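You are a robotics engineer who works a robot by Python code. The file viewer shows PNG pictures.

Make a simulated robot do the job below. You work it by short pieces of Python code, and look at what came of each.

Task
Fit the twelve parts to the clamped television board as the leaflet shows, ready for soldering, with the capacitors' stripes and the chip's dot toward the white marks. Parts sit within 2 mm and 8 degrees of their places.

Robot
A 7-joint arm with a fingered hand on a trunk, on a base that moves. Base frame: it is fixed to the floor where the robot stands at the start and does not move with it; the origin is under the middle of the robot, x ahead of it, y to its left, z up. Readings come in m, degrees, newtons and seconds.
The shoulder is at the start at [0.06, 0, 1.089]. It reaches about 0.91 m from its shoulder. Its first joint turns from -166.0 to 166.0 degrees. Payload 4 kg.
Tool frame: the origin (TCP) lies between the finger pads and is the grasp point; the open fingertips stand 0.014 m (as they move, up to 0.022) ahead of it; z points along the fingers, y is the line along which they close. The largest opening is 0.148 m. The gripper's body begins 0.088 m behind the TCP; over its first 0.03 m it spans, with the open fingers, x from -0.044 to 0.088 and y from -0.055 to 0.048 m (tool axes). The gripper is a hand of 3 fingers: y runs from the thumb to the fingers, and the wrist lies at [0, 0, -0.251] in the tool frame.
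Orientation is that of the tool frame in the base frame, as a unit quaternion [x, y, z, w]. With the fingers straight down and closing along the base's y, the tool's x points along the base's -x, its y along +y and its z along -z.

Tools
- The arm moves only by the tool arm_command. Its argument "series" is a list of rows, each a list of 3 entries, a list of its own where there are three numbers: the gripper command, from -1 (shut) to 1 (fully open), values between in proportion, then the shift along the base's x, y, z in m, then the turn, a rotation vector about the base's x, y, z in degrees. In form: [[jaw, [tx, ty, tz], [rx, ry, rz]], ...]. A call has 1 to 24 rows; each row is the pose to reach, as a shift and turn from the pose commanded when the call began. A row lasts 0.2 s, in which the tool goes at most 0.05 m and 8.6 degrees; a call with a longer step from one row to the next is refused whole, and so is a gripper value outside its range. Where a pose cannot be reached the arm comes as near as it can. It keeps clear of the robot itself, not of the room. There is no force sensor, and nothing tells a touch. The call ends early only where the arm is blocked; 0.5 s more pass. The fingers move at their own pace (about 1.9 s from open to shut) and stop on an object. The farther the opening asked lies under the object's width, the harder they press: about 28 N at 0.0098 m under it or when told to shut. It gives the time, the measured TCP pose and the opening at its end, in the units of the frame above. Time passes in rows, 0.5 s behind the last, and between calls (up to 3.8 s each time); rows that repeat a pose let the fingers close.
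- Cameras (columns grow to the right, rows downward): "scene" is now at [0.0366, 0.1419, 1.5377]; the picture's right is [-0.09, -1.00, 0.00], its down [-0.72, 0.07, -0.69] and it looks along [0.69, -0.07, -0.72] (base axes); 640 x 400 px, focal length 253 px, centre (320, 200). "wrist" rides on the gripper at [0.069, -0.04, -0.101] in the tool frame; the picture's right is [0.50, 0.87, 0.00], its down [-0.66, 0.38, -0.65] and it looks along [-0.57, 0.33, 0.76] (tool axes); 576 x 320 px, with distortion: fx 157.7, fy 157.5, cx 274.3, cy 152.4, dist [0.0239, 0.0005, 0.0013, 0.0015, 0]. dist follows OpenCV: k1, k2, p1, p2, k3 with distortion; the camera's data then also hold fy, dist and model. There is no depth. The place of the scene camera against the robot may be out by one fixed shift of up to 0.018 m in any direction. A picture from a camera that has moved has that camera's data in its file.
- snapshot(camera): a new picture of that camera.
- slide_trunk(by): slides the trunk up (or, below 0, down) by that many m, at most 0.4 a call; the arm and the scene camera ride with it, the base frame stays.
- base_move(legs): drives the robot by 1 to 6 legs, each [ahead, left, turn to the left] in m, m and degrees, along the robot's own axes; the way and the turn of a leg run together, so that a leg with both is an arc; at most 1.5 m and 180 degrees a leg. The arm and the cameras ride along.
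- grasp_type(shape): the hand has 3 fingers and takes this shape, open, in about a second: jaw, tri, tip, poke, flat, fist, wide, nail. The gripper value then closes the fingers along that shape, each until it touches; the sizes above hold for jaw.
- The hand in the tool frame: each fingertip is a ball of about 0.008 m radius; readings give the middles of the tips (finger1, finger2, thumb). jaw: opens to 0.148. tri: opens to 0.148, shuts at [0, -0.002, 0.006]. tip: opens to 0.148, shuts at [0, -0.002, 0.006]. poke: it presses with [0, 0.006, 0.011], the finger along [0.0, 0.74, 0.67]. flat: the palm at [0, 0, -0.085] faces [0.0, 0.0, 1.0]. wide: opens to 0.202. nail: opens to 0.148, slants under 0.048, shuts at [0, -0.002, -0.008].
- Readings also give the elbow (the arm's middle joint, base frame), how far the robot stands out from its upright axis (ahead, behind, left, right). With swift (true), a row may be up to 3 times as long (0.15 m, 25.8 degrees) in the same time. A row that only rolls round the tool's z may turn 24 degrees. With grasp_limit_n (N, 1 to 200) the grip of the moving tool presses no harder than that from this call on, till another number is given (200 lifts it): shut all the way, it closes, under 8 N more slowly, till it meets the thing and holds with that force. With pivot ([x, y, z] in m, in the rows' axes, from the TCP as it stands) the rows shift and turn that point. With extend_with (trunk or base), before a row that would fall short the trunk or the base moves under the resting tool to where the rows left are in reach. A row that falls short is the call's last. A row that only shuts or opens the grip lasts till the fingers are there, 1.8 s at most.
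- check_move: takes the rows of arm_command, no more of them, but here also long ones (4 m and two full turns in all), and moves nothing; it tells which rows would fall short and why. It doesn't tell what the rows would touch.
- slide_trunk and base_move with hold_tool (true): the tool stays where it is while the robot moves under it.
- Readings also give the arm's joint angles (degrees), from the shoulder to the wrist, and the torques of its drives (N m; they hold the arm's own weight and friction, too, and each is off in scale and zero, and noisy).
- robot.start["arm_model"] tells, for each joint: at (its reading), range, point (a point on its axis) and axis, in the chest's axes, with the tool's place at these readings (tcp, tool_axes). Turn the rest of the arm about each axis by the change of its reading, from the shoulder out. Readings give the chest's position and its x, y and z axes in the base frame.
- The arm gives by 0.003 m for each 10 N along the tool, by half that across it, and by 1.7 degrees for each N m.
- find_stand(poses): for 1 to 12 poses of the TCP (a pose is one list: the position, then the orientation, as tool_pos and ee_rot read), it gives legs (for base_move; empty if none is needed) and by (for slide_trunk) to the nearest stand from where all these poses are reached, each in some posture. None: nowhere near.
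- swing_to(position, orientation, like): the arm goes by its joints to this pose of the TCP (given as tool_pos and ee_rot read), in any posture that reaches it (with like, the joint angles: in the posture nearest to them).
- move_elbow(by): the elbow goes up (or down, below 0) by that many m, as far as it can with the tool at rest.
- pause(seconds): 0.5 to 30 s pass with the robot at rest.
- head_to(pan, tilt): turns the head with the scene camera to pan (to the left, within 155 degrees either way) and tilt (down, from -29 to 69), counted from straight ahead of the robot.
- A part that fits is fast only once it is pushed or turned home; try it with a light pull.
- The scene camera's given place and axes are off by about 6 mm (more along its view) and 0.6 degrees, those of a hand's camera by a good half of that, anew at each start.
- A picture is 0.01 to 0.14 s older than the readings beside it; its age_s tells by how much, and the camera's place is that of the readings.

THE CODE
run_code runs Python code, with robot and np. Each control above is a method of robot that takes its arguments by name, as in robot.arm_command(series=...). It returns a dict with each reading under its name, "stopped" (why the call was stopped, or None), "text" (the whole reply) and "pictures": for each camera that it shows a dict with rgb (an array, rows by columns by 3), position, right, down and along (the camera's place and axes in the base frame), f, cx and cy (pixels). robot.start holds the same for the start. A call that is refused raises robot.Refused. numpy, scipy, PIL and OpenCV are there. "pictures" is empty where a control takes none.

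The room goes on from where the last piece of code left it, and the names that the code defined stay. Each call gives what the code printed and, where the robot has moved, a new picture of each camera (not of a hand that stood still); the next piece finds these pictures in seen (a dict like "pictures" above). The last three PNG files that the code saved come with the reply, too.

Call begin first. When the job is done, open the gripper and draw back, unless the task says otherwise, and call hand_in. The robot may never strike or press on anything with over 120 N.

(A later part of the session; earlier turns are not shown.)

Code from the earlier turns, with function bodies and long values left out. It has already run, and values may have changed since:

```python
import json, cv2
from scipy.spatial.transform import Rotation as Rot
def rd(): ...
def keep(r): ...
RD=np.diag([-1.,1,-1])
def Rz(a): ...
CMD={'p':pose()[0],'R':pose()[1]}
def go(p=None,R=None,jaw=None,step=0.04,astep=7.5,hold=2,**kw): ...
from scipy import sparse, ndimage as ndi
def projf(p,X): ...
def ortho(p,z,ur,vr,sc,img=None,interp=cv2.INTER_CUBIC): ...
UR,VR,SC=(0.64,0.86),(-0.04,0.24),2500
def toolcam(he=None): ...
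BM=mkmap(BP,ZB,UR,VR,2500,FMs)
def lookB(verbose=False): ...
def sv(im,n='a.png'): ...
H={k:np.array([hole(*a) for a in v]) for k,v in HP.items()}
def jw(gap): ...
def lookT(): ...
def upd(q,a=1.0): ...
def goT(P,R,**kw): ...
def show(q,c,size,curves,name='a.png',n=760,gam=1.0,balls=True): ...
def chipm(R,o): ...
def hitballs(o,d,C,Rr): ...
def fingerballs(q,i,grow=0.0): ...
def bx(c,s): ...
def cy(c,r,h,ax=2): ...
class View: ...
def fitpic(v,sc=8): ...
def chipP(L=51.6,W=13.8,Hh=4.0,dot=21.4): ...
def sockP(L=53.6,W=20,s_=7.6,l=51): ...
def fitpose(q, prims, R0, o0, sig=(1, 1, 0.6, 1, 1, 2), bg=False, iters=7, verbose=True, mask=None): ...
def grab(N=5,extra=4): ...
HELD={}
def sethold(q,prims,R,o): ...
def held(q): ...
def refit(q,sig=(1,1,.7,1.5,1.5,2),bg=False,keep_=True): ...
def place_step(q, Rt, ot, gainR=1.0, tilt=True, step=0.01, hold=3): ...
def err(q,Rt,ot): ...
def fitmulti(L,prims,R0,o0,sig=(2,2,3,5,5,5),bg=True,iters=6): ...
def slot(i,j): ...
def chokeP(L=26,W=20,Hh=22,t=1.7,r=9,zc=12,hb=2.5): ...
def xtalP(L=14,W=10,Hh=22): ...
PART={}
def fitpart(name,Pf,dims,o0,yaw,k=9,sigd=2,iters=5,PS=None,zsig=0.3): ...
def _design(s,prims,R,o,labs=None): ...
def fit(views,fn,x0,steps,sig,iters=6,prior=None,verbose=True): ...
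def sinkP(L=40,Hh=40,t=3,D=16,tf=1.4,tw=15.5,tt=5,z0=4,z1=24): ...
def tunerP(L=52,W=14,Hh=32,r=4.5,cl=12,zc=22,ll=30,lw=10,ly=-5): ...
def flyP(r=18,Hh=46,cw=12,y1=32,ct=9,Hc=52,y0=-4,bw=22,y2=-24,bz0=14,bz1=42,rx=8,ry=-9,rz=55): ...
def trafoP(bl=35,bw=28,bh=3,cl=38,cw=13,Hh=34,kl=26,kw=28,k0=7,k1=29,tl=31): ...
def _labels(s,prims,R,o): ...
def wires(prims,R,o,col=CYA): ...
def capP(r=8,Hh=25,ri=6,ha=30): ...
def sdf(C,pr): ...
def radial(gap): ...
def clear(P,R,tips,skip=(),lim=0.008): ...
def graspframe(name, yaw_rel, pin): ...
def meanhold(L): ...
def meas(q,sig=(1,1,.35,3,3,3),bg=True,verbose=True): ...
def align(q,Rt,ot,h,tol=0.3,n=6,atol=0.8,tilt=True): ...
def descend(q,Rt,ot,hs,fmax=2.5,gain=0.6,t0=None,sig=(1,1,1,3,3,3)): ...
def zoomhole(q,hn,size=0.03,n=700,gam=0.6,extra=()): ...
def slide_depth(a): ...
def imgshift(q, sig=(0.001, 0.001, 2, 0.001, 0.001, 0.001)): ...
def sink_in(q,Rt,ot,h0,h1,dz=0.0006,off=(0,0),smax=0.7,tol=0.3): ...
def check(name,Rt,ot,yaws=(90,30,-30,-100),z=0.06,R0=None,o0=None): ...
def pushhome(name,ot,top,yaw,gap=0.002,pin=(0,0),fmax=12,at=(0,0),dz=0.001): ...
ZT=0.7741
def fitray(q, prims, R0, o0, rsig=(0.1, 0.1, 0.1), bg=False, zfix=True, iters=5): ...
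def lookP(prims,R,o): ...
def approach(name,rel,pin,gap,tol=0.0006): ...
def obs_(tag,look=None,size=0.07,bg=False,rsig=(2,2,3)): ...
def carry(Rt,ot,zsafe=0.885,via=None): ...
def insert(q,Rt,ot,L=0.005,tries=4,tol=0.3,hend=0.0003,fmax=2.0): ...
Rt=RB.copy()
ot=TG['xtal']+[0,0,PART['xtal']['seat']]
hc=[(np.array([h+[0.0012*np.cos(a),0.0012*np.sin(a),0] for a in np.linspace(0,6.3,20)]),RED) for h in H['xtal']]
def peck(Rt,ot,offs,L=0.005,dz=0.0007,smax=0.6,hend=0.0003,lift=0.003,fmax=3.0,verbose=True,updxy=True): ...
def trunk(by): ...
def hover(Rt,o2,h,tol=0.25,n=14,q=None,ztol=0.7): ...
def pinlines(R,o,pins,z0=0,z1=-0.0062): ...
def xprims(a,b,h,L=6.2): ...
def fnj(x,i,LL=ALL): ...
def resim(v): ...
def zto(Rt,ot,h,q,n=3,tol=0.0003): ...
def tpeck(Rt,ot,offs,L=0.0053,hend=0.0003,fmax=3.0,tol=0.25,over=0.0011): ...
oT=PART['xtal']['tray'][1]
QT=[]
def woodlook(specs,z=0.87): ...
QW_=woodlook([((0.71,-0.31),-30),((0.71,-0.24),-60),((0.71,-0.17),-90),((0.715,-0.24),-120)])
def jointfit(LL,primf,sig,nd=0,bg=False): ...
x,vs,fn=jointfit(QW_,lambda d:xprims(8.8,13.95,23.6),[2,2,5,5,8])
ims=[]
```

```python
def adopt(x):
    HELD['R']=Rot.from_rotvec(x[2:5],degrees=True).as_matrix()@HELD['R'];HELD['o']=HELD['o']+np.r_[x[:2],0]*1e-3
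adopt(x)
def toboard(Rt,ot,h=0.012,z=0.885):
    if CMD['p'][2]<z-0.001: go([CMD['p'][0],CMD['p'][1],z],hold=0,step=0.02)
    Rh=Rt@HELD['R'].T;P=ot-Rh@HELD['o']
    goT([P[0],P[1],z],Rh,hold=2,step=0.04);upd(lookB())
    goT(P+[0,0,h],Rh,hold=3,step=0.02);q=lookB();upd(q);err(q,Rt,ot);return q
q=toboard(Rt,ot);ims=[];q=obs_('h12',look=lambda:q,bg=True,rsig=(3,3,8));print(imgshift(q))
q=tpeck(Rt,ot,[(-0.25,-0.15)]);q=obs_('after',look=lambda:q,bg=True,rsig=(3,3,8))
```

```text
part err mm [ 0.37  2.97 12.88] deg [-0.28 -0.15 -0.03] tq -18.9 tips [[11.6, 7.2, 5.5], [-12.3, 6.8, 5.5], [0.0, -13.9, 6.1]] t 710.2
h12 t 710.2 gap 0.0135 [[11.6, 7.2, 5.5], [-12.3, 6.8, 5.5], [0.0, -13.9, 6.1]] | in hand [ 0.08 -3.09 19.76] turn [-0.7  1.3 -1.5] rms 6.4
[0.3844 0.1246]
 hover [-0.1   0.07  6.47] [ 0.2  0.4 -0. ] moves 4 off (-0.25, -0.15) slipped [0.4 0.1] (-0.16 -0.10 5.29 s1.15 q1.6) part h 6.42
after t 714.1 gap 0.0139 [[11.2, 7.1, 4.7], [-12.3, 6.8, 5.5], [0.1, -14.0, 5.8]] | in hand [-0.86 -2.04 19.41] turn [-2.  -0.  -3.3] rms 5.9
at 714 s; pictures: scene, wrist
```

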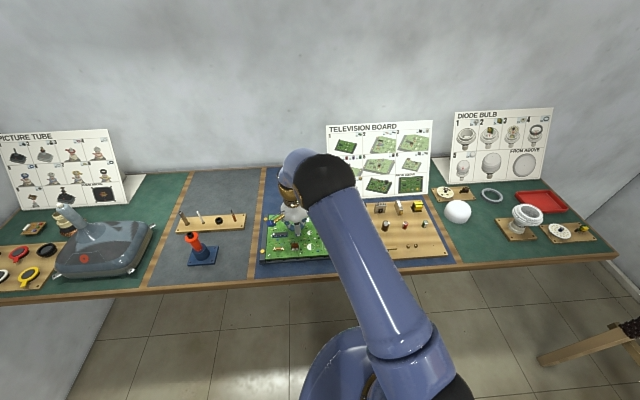

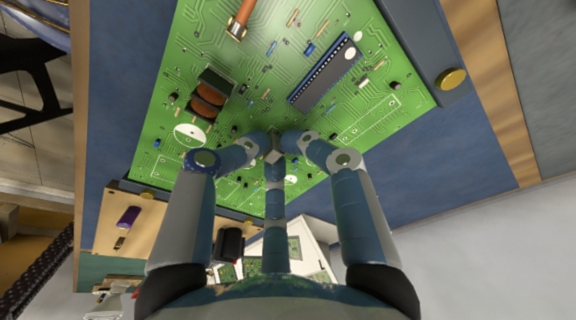

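```python
def inhand(q,rs=(3,3,6),bg=True):
    R,o=held(q);R2,o2,v=fitray(q,HELD['prims'],R,o,rs,bg);return (q['R'].T@(o2-q['P'])*1e3).round(2),Rot.from_matrix(q['R'].T@R2@HELD['R'].T).as_rotvec(degrees=True).round(1)
def rep(q): print(((held(q)[1]-ot)*1e3).round(2),'slip',imgshift(q).round(2),'tq',q['tq'][1],inhand(q),(np.array(q['tips'])*1e3).round(1).tolist())
q=lookB();rep(q)
for d_ in[(-0.6,0.7),(-0.6,0.7),(-0.4,0.5)]:
    go(CMD['p']+np.r_[d_,0]*1e-3,hold=2);q=lookB();rep(q)
```

```text
[-0.16 -0.1   5.3 ] slip [ 1.13 -0.03] tq -16.88 (array([-1.2 , -2.13, 19.41]), array([-1.8, -0.9, -2.4])) [[11.2, 7.1, 4.7], [-12.3, 6.8, 5.5], [0.1, -14.0, 5.8]]
[-1.02 -0.1   5.55] slip [0.8  0.02] tq -17.42 (array([-0.88, -2.69, 19.38]), array([-1. , -0.4, -3.3])) [[11.2, 7.1, 4.7], [-12.3, 6.8, 5.5], [0.1, -14.0, 5.8]]
[-1.91  0.82  5.1 ] slip [1.03 0.2 ] tq -17.08 (array([-2.18, -2.46, 19.4 ]), array([-1.5, -2.9, -0.8])) [[11.2, 7.1, 4.7], [-12.1, 7.4, 5.1], [0.1, -14.0, 5.8]]
[-1.96  1.04  4.9 ] slip [0.88 0.27] tq -17.38 (array([-2.25, -2.37, 19.4 ]), array([-2.1, -3.2, -1.6])) [[11.2, 7.1, 4.7], [-12.1, 7.4, 5.1], [0.1, -14.0, 5.8]]
at 716 s; pictures: scene, wrist
```

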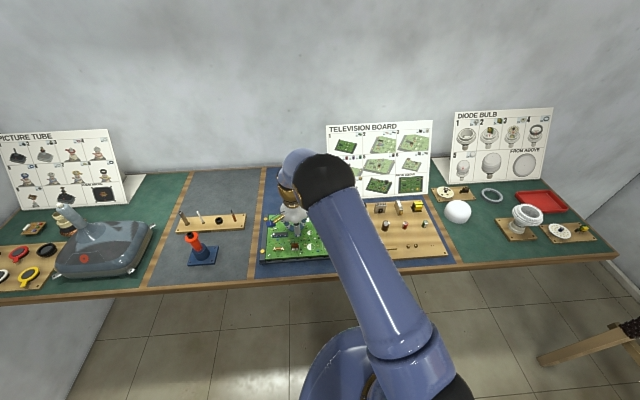

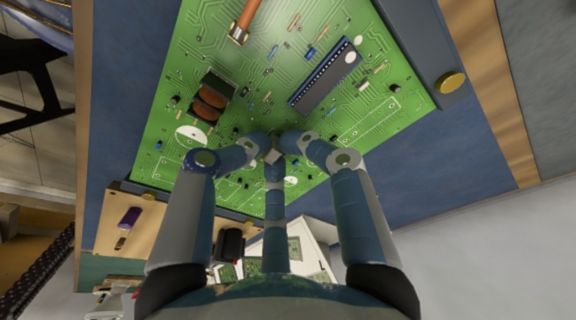

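```python
R,o=held(q);R2,o2,v=fitpose(q,HELD['prims'],R,o+[0,0,0.0003],(2,2,.3,4,4,6),bg=True)
print((o2-ot)*1e3,Rot.from_matrix(R2@Rt.T).as_rotvec(degrees=True))
show(q,o+[0,0,0.006],0.04,wires(HELD['prims'],R2,o2)+pinlines(R2,o2,[(0,.004),(0,-.004)])+hc,gam=0.6,balls=False)
```

```text
fit [ 1.5  -2.    0.08 -3.37 -3.43  1.66] sd [0.55 0.62 0.28 1.33 1.31 1.48] rms 6.19 it 2
[-0.458  -0.9591  5.2781] [-3.168  -3.1837  1.6495]
at 716 s; pictures: a.png
```

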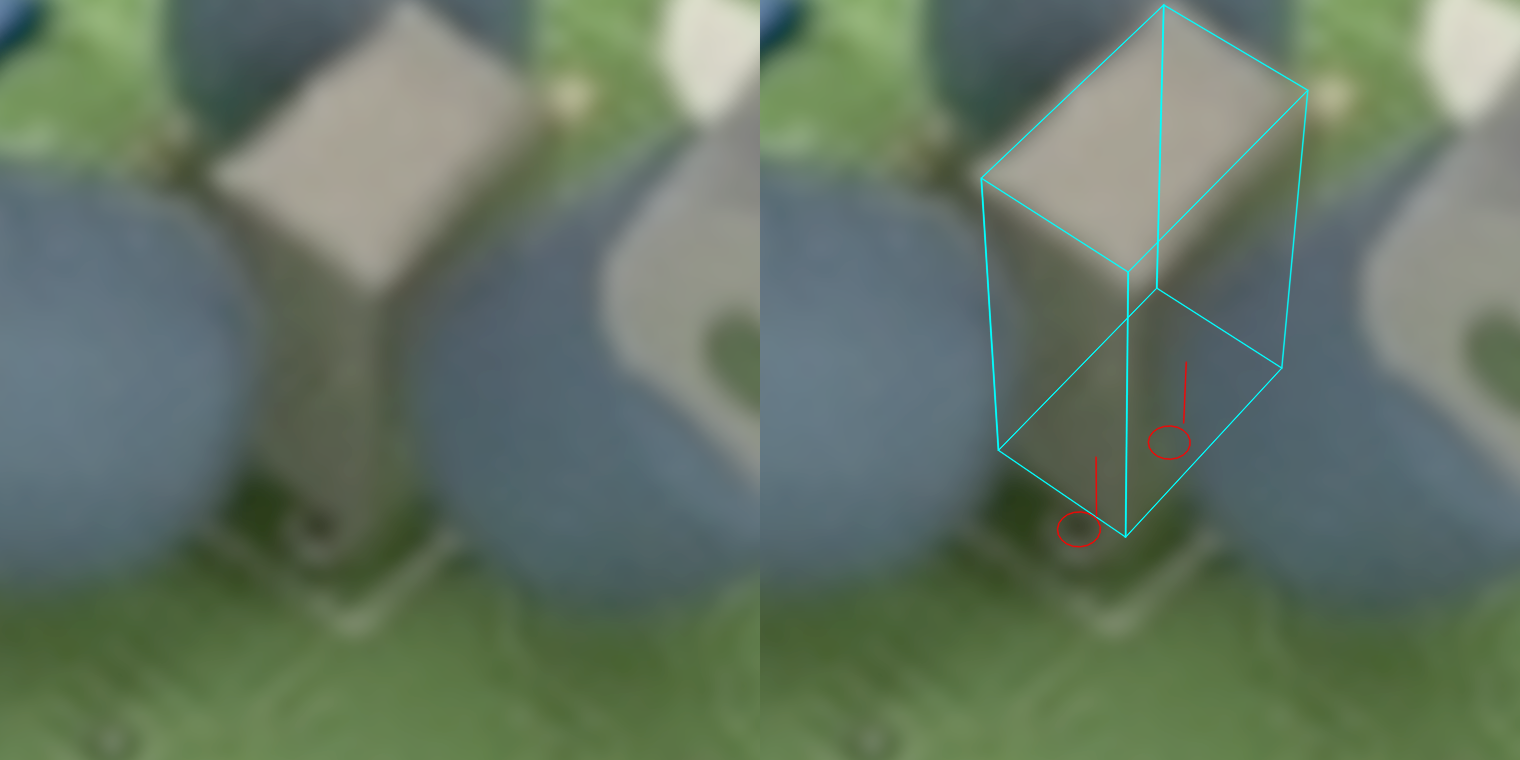

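```python
go(CMD['p']+np.array([1.6,-1.9,0])*1e-3,hold=2);q=lookB();rep(q)
go(CMD['p']+[0,0,0.009],step=0.003,hold=2);q=lookB();rep(q)
go([CMD['p'][0],CMD['p'][1],0.875],hold=0,step=0.02)
slide_depth(0.0014);print(HELD['o'])
QW_=woodlook([((0.71,-0.17),-90),((0.715,-0.23),-100),((0.71,-0.20),-75)])
x,vs,fn=jointfit(QW_,lambda d:xprims(8.8,13.95,23.6),[2,2,5,5,8])
def pinview(LL,fn,x,pin=(0,0.004),size=0.014,n=500,Lp=0.0062):
    acc=[]
    for i,q in enumerate(LL):
        pr,R,o=fn(x,i);c=o+R@np.r_[pin,-Lp];qq=toolcam();qq=dict(qq);qq['rgb']=q['rgb']
        Rh=q['R'].T@R;oh=q['R'].T@(o-q['P']);acc.append(q['rgb'].astype(np.float32)/q['rgb'][118:124,268:282].mean()*150)
    q=dict(LL[0]);q['rgb']=np.clip(np.mean(acc,0),0,255).astype(np.uint8);pr,R,o=fn(x,0)
    return show(q,o+R@np.r_[pin,-Lp],size,wires(HELD['prims'],R,o)+pinlines(R,o,[pin,-np.array(pin)],z1=-Lp),name=None,n=n,gam=1,balls=False),show(q,o+[0,0,0.010],0.034,wires(HELD['prims'],R,o),name=None,n=n,gam=0.8,balls=False)
sv(np.vstack(pinview(QW_,fn,x)));print(rd()['fingertips'])
```

```text
[-0.74  0.21  5.03] slip [1.06 0.21] tq -18.13 (array([-1.81, -2.43, 19.4 ]), array([-1.5, -1.9, -0.9])) [[11.2, 7.1, 4.7], [-12.1, 7.4, 5.1], [0.1, -14.0, 5.8]]
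[-1.59 -0.18 13.61] slip [0.96 0.4 ] tq -17.91 (array([-2.05, -2.71, 19.38]), array([-1.2, -3. ,  3.9])) [[11.2, 7.1, 4.7], [-13.2, 5.6, 5.5], [0.1, -14.0, 5.8]]
[-0.0007 -0.003   0.0205]
fit [-2.37  2.12 -3.62 -3.01  4.61] sd [0.17 0.16 0.43 0.51 0.88] rms 8.74 it 4
[[0.0102, 0.0051, 0.0044], [-0.0122, 0.0061, 0.0054], [-0.0003, -0.0139, 0.0058]]
at 724 s; pictures: scene, wrist, a.png
```

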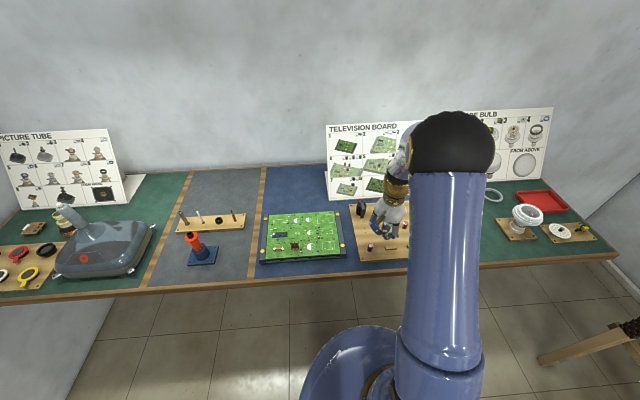

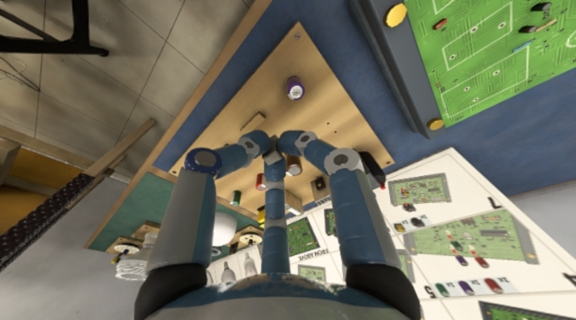

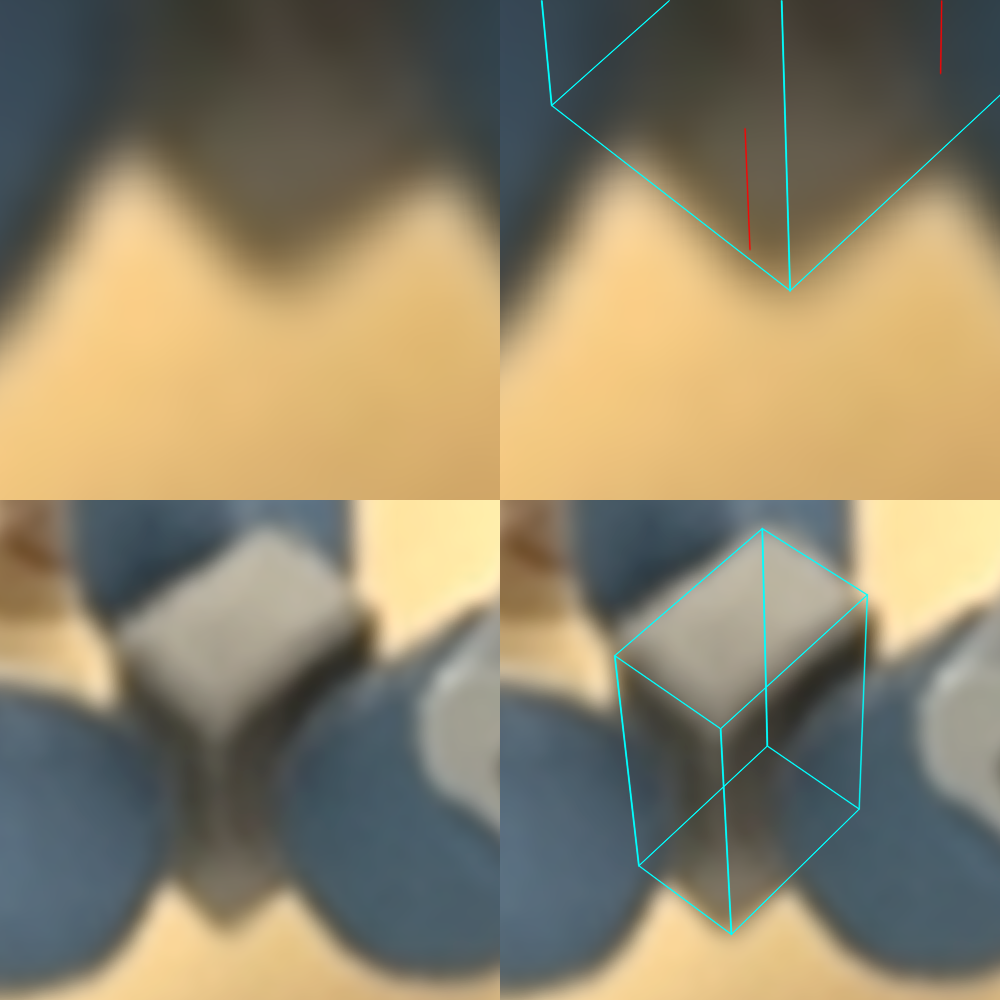

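```python
adopt(x)
go(jaw=jw(0.0065),hold=3,grasp_limit_n=2)
ims=[]
for k in range(3):
    q=lookT()
    for j in range(2):
        R,o=held(q);R2,o2,v=fitray(q,HELD['prims'],R,o,(5,5,12));HELD['R'],HELD['o']=q['R'].T@R2,q['R'].T@(o2-q['P'])
    print(rd()['t'],rd()['finger_gap'],(np.array(q['tips'])*1e3).round(1).tolist(),(HELD['o']*1e3).round(2),HELD['R'].round(3).tolist(),v.rms)
    im=show(q,o2+[0,0,0.010],0.04,wires(HELD['prims'],R2,o2),name=None,n=450,gam=0.8,balls=False);ims.append(np.vstack([im[:,:450],im[:,450:]]))
    if k<2: keep(robot.pause(seconds=2))
sv(np.hstack(ims))
```

```text
725.3 0.0124 [[10.2, 5.1, 4.4], [-12.2, 6.1, 5.4], [-0.3, -13.9, 5.8]] [-2.98 -1.2  20.48] [[-0.364, 0.931, -0.014], [0.931, 0.364, 0.014], [0.018, -0.008, -1.0]] 8.197061738856814
727.3 0.0124 [[10.2, 5.1, 4.4], [-12.2, 6.1, 5.4], [-0.3, -13.9, 5.8]] [-2.84 -1.35 20.48] [[-0.366, 0.93, -0.018], [0.93, 0.366, 0.021], [0.026, -0.009, -1.0]] 8.382993710659047
729.3 0.0124 [[10.2, 5.1, 4.4], [-12.2, 6.1, 5.4], [-0.3, -13.9, 5.8]] [-2.9  -1.28 20.48] [[-0.364, 0.931, -0.017], [0.931, 0.364, 0.019], [0.024, -0.009, -1.0]] 8.460071799363583
at 729 s; pictures: scene, wrist, a.png
```

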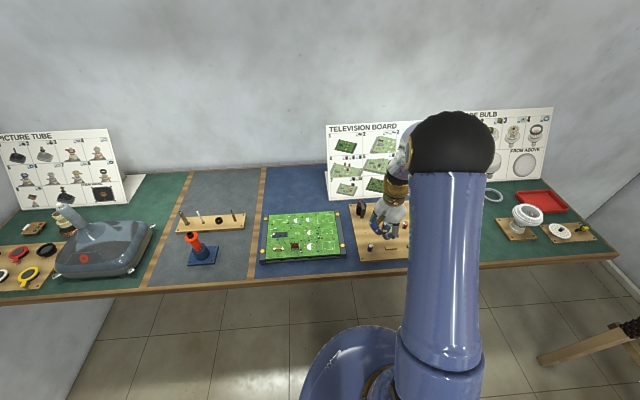

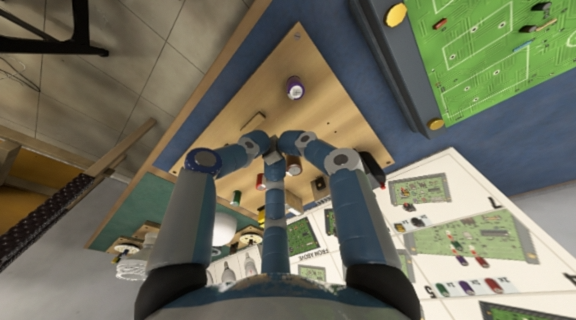

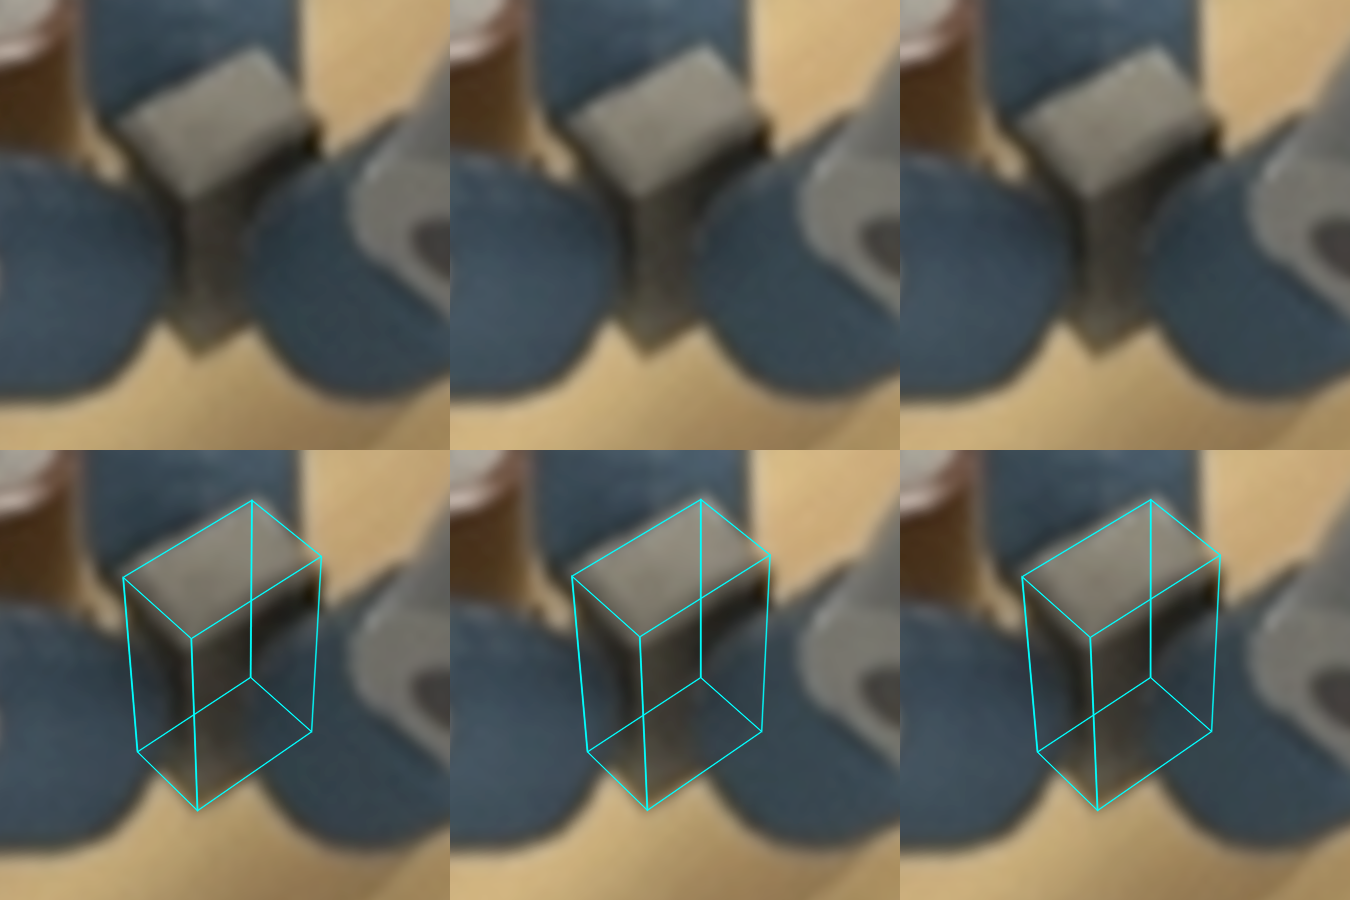

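```python
def partmask(q,prims=None,zmin=0.012):
    # pixels of the held part's upper portion, with a small rim, without the near fingers
    R,o=held(q);v=View(q,prims or HELD['prims'],R,o);lab,t=v.labels(prims or HELD['prims'],R,o)
    X=(q['position']+v.d*np.where(np.isfinite(t),t,9)[:,None]-o)@R
    m=v.down((lab>=0)&(X[:,2]>zmin))>0.3;m=ndi.binary_dilation(m,iterations=1)
    tf=np.min([hitballs(q['position'],v.d,*fingerballs(q,i)) for i in(0,2)],0);m&=~ndi.binary_dilation(v.down(np.isfinite(tf)&(tf<t+0.003))>0.05,iterations=1)
    ys,xs=np.nonzero(m);return xs+v.box[0],ys+v.box[1],np.nanmean(np.where(((lab>=0)&(X[:,2]>zmin))[:,None],X,np.nan),0)
def flow(q0,q1,pm):
    xs,ys,c=pm;f=lambda q:cv2.GaussianBlur(q['rgb'].astype(np.float32),(0,0),0.6)
    A,B_=f(q0),f(q1);a=A[ys,xs];d=np.zeros(2);w=np.ones(a.size)
    smp=lambda I,dx,dy:np.stack([ndi.map_coordinates(I[...,k],[ys+dy,xs+dx],order=3,prefilter=False) for k in range(3)],1)
    pre=lambda I:np.stack([ndi.spline_filter(I[...,k]) for k in range(3)],-1);B_=pre(B_)
    for it in range(12):
        b=smp(B_,*d);gx=(smp(B_,d[0]+.3,d[1])-smp(B_,d[0]-.3,d[1]))/.6;gy=(smp(B_,d[0],d[1]+.3)-smp(B_,d[0],d[1]-.3))/.6
        J=np.c_[gx.ravel(),gy.ravel(),np.kron(np.ones((len(a),1)),np.eye(3)),(b-b.mean(0)).ravel()];r=(a-b).ravel()
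        s=np.linalg.solve(J.T@(J*w[:,None])+1e-3*np.eye(6),J.T@(w*r));d+=np.clip(s[:2],-.5,.5);res=r-J@s;w=1/(1+(res/6)**2)
    R,o=held(q0);C=o+R@c;l=C-q0['position'];bb=np.cross(l,[0,0,1]);bb/=np.linalg.norm(bb)
    Jm=np.array([projf(q0,(C+v_*1e-3)[None])[0]-projf(q0,C[None])[0] for v_ in(np.array([0,0,1.]),bb)]).T
    return np.linalg.solve(Jm,d)
QW_=woodlook([((0.71,-0.17),-90),((0.715,-0.23),-105),((0.71,-0.20),-75)])
x,vs,fn=jointfit(QW_,lambda d:HELD['prims'],[2,2,5,5,8]);adopt(x)
pm=partmask(QW_[0]);print([flow(QW_[0],a,pm).round(2) for a in QW_],rd()['fingertips'])
q=toboard(Rt,ot,0.013);ims=[];q=obs_('h13',look=lambda:q,bg=True,rsig=(3,3,8))
q=hover(Rt,ot,0.008,q=q,tol=0.35);q0=q;pm=partmask(q0);print()
for k in range(10):
    trunk(-0.0006);q=lookB();f_=flow(q0,q,pm);print(((held(q)[1]-ot)*1e3).round(2),'flow',f_.round(2),'imgshift',imgshift(q).round(2),q['tq'][1])
    if f_[0]>0.6 or (held(q)[1]-ot)[2]<0.002: break
```

```text
fit [ 0.09  0.35 -1.73 -0.39 -3.08] sd [0.17 0.18 0.46 0.54 0.85] rms 8.6 it 4
[array([0., 0.]), array([-0.12,  0.17]), array([0.38, 0.13])] [[0.0102, 0.0051, 0.0044], [-0.0122, 0.0061, 0.0054], [-0.0003, -0.0139, 0.0058]]
  part err mm [-0.39 -0.09 13.9 ] deg [-0.28  0.28  0.09] tq -19.19 tips [[10.2, 5.1, 4.4], [-12.2, 6.1, 5.4], [-0.3, -13.9, 5.8]] t 737.7
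h13 t 737.7 gap 0.0124 [[10.2, 5.1, 4.4], [-12.2, 6.1, 5.4], [-0.3, -13.9, 5.8]] | in hand [-3.93  0.95 20.46] turn [-4.4 -0.2  2.2] rms 7.6
 hover [0.15 0.35 7.6 ] [ 0.2 -0.3  0.1] moves 4 
[0.18 0.34 7.66] flow [ 0.   -0.04] imgshift [0.91 0.45] -18.7
[-0.24  0.52  6.66] flow [-0.03 -0.02] imgshift [0.91 0.42] -18.33
[-0.17  0.51  6.31] flow [-0.02 -0.01] imgshift [0.89 0.5 ] -18.56
[0.08 0.93 6.2 ] flow [-0.29  0.71] imgshift [0.64 0.88] -18.11
[0.2  0.74 5.04] flow [0.18 1.02] imgshift [1.05 1.07] -18.24
[0.18 0.77 5.09] flow [0.15 1.07] imgshift [0.95 1.07] -18.19
[0.16 0.79 4.16] flow [0.17 1.18] imgshift [0.99 1.26] -17.85
[0.17 0.78 3.48] flow [0.5  1.31] imgshift [1.34 1.31] -17.54
[0.21 0.8  3.47] flow [0.44 1.25] imgshift [1.3  1.29] -17.9
[0.22 0.82 3.03] flow [0.95 1.43] imgshift [1.64 1.22] -17.18
at 746 s; pictures: scene, wrist
```

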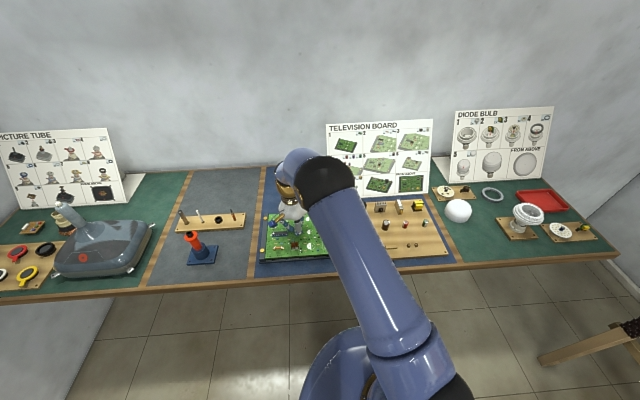

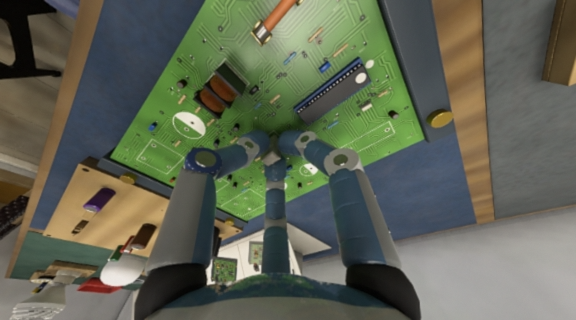

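```python
print(rd()['fingertips'])
R,o=held(q);R2,o2=R,o+[0,0,0.002]
for k in range(2): R2,o2,v=fitray(q,HELD['prims'],R2,o2,(6,6,10),bg=True)
print((o2-ot)*1e3,Rot.from_matrix(R2@Rt.T).as_rotvec(degrees=True))
a=show(q,ot+[0,0,0.012],0.04,wires(HELD['prims'],R2,o2)+pinlines(R2,o2,[(0,.004),(0,-.004)])+hc,gam=0.6,balls=False,name=None,n=600)
b=show(q0,held(q0)[1]+[0,0,0.009],0.04,wires(HELD['prims'],*held(q0))+hc,gam=0.6,balls=False,name=None,n=600)
sv(np.vstack([a,b]))
```

```text
[[0.0102, 0.0051, 0.0044], [-0.0112, 0.0072, 0.0049], [-0.0003, -0.0139, 0.0058]]
[0.2191 1.7647 5.0258] [ 3.8372 -3.3263  2.3268]
at 746 s; pictures: a.png
```

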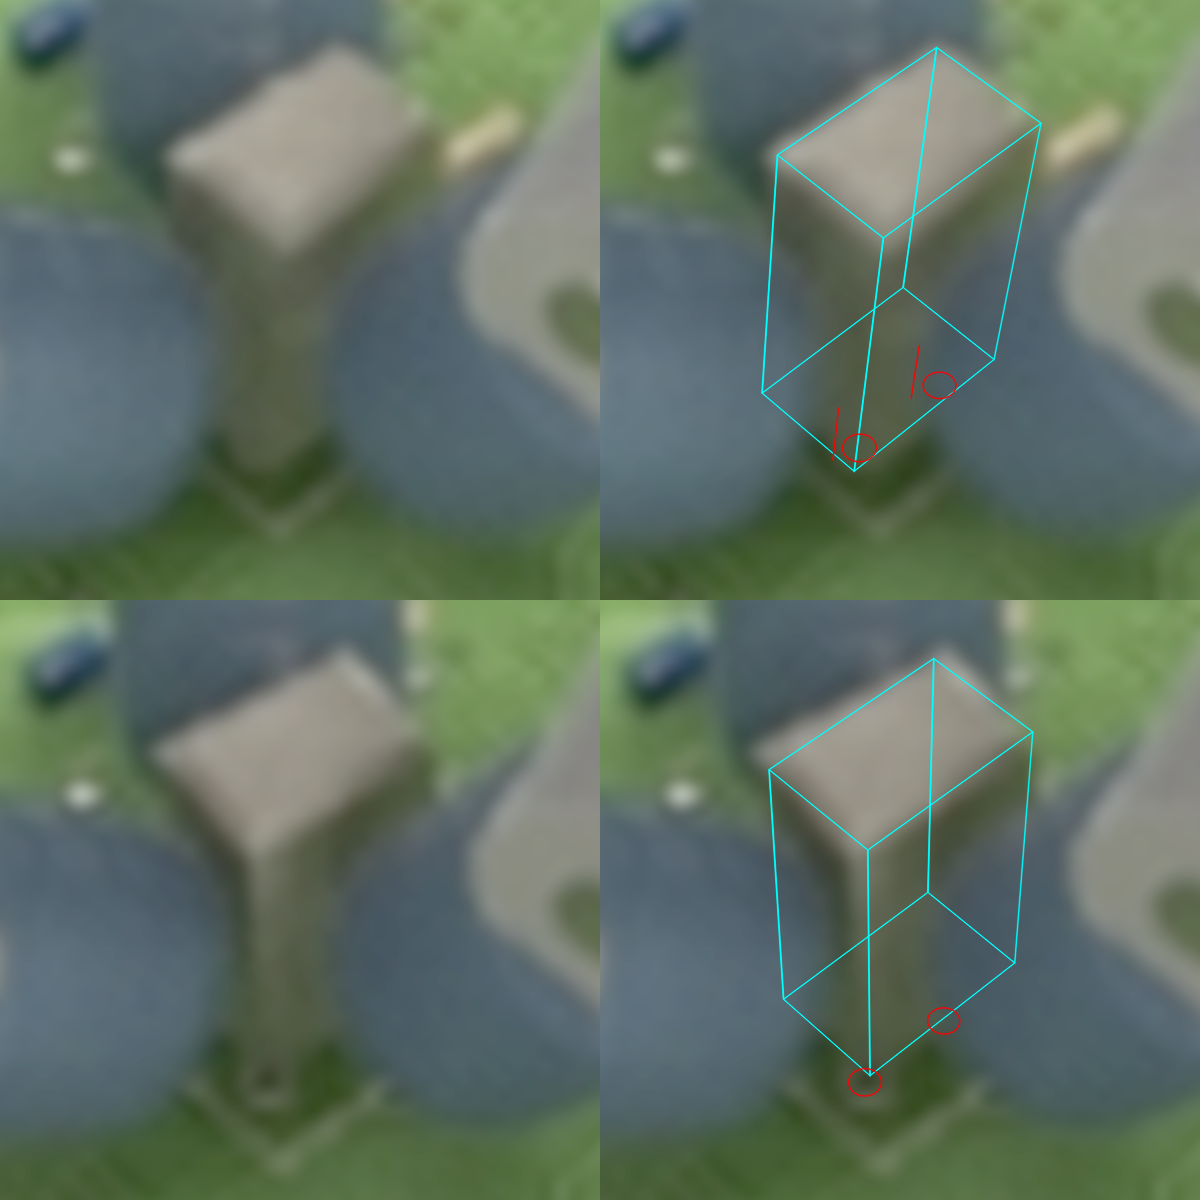

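```python
ims=[]
for sig in[(.01,.01,3,.01,.01,.01),(.4,.4,3,3,3,3)]:
    R2,o2=Rt,ot+[0,0,0.003]
    R2,o2,v=fitpose(q,HELD['prims'],R2,o2,sig,bg=True);print((o2-ot)*1e3,Rot.from_matrix(R2@Rt.T).as_rotvec(degrees=True))
    ims.append(show(q,ot+[0,0,0.012],0.04,wires(HELD['prims'],R2,o2)+hc,gam=0.6,balls=False,name=None,n=600))
sv(np.vstack(ims))
```

```text
fit [-0.   -0.    1.03  0.   -0.    0.  ] sd [0.01 0.01 0.15 0.01 0.01 0.01] rms 7.94 it 0
[-0.0011 -0.0013  4.0318] [ 0.0005 -0.0005  0.    ]
fit [ 0.06  0.16  1.75  0.85 -2.34  0.5 ] sd [0.34 0.36 0.57 0.96 1.12 1.38] rms 7.05 it 2
[0.0635 0.1591 4.7466] [ 0.8454 -2.3417  0.4956]
at 746 s; pictures: a.png
```

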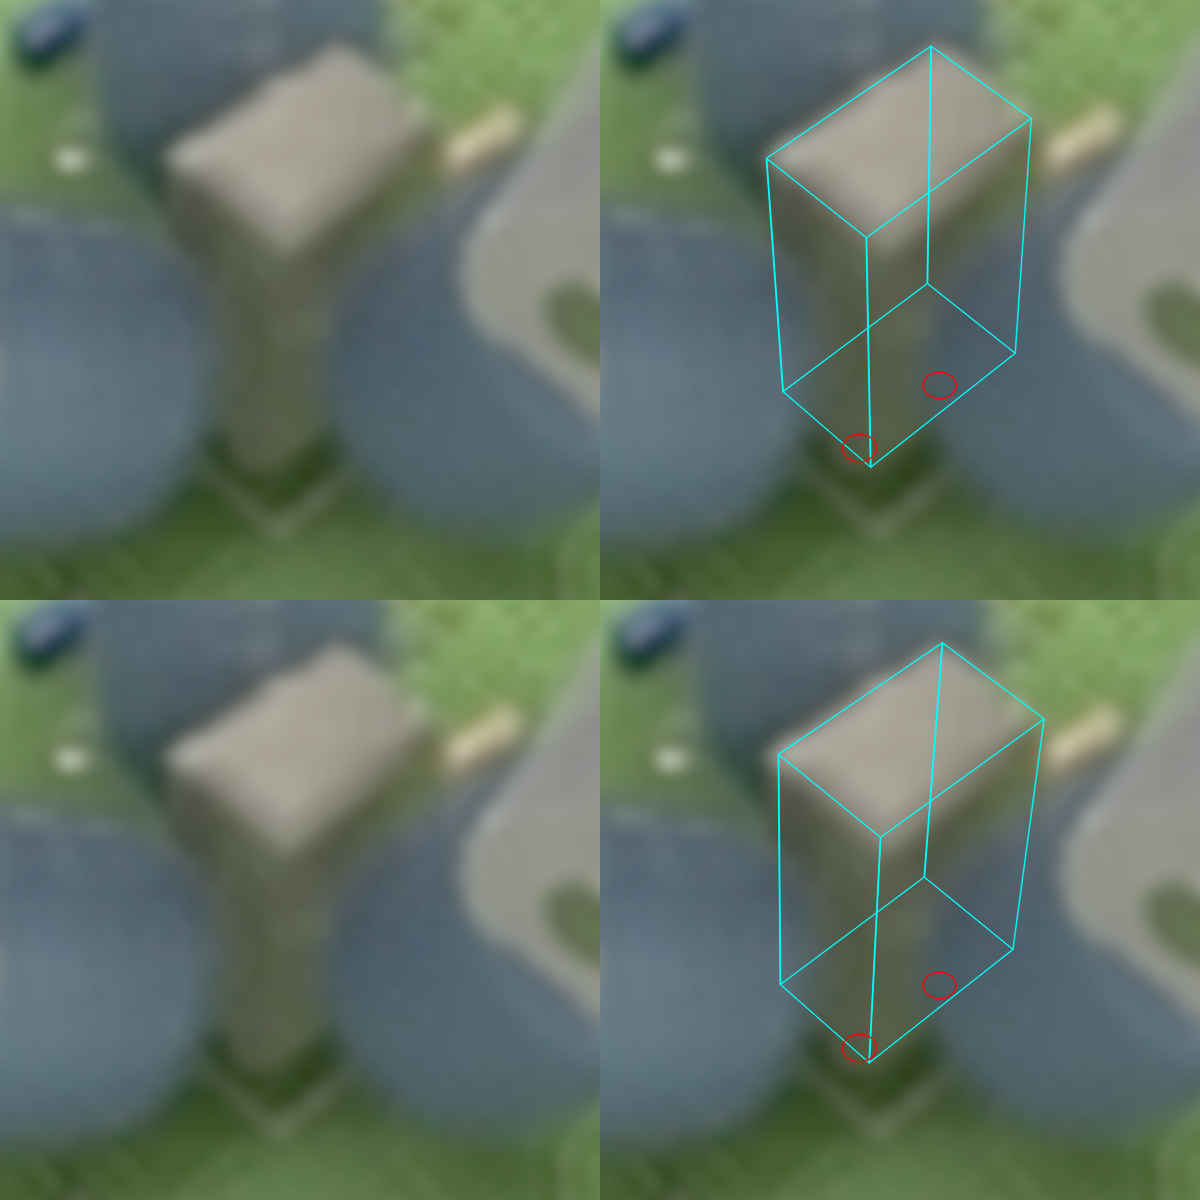

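```python
go(jaw=jw(0.0165),hold=3,grasp_limit_n=2);q=lookB();print(rd()['finger_gap'],rd()['fingertips'],q['tq'][1]);ims=[]
for sig in[(.01,.01,3,.01,.01,.01),(.6,.6,3,4,4,4)]:
    R2,o2=Rt,ot+[0,0,0.002]
    R2,o2,v=fitpose(q,HELD['prims'],R2,o2,sig,bg=True);print((o2-ot)*1e3,Rot.from_matrix(R2@Rt.T).as_rotvec(degrees=True))
    ims.append(show(q,ot+[0,0,0.012],0.04,wires(HELD['prims'],R2,o2)+hc,gam=0.6,balls=False,name=None,n=600))
sv(np.vstack(ims))
```

```text
0.0169 [[0.0141, 0.0076, 0.0059], [-0.0136, 0.0087, 0.0065], [0.0003, -0.0166, 0.0059]] -18.85
fit [-0.   -0.    1.37  0.   -0.   -0.  ] sd [0.01 0.01 0.15 0.01 0.01 0.01] rms 8.23 it 0
[-0.001  -0.001   3.3702] [ 0.0005 -0.0004 -0.    ]
fit [ 0.26  0.25  4.04 -1.09 -6.74 -0.67] sd [0.46 0.48 0.51 1.12 1.12 1.38] rms 7.08 it 2
[0.2557 0.2458 6.0442] [-1.0903 -6.7355 -0.6688]
at 748 s; pictures: scene, wrist, a.png
```

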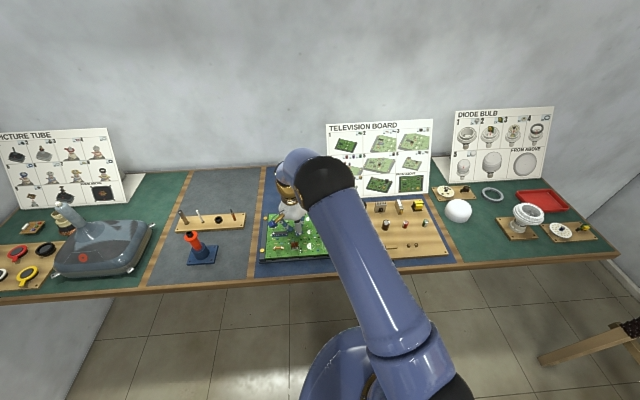

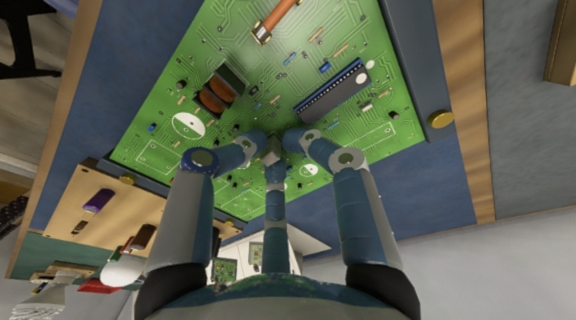

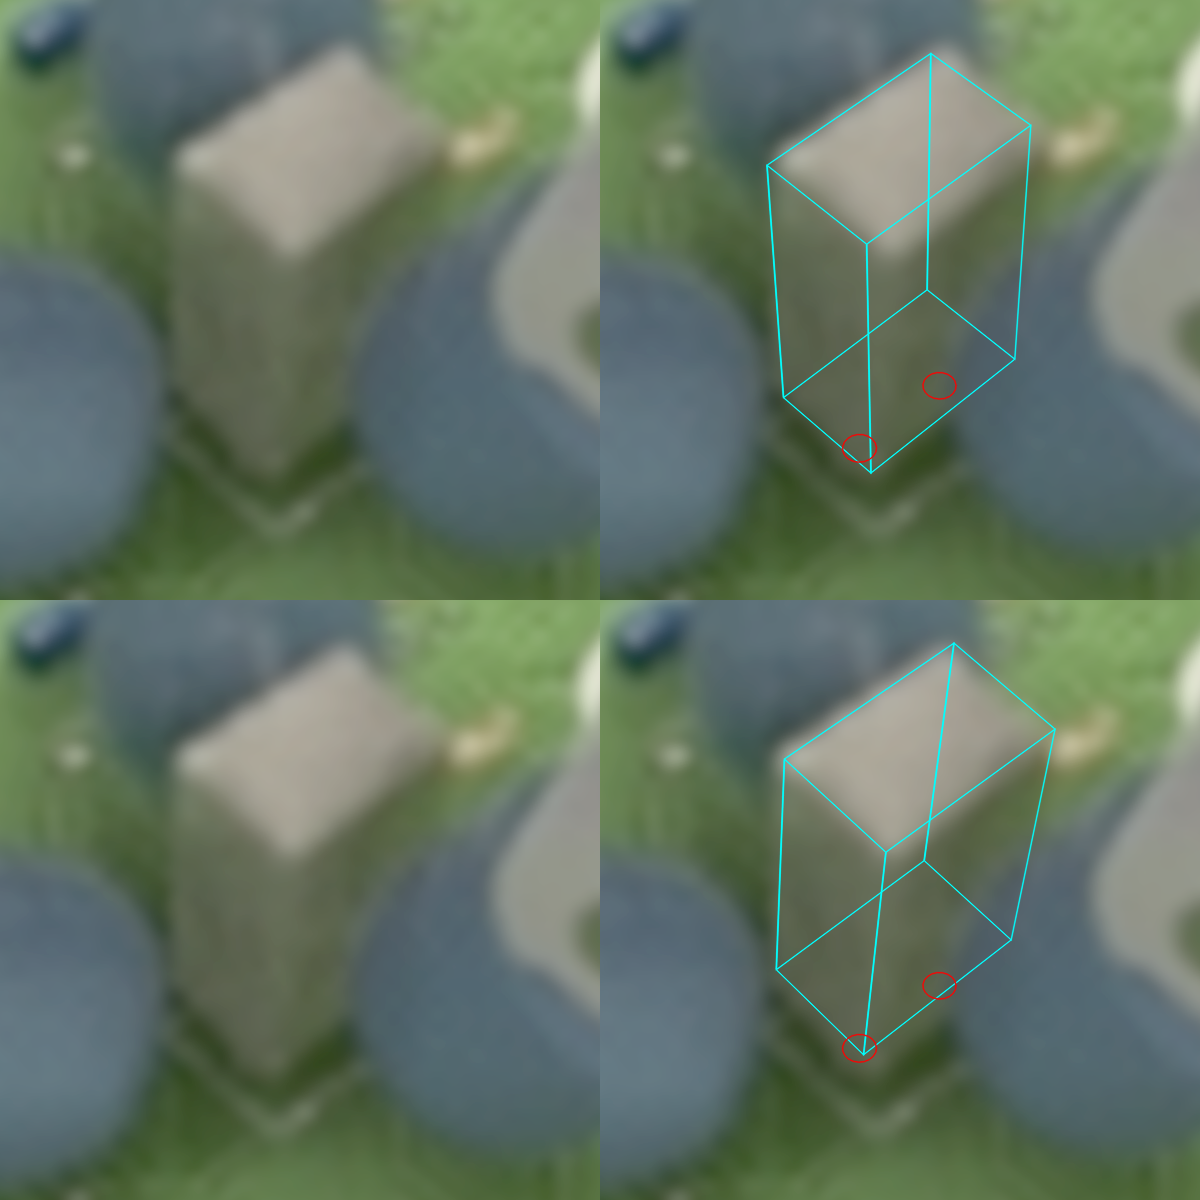

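```python
qa=q
go(jaw=jw(0.020),hold=3,grasp_limit_n=2);q=lookB();print(rd()['finger_gap'],rd()['fingertips'],q['tq'][1]);ims=[]
for qq in(qa,q):
    ims.append(show(qq,ot+[0,0,0.012],0.04,wires(HELD['prims'],Rt,ot+[0,0,0.003])+hc,gam=0.6,balls=False,name=None,n=600))
sv(np.vstack(ims))
```

```text
0.0208 [[0.0164, 0.0091, 0.006], [-0.0164, 0.0095, 0.0063], [0.0, -0.0169, 0.006]] -18.6
at 749 s; pictures: scene, wrist, a.png
```

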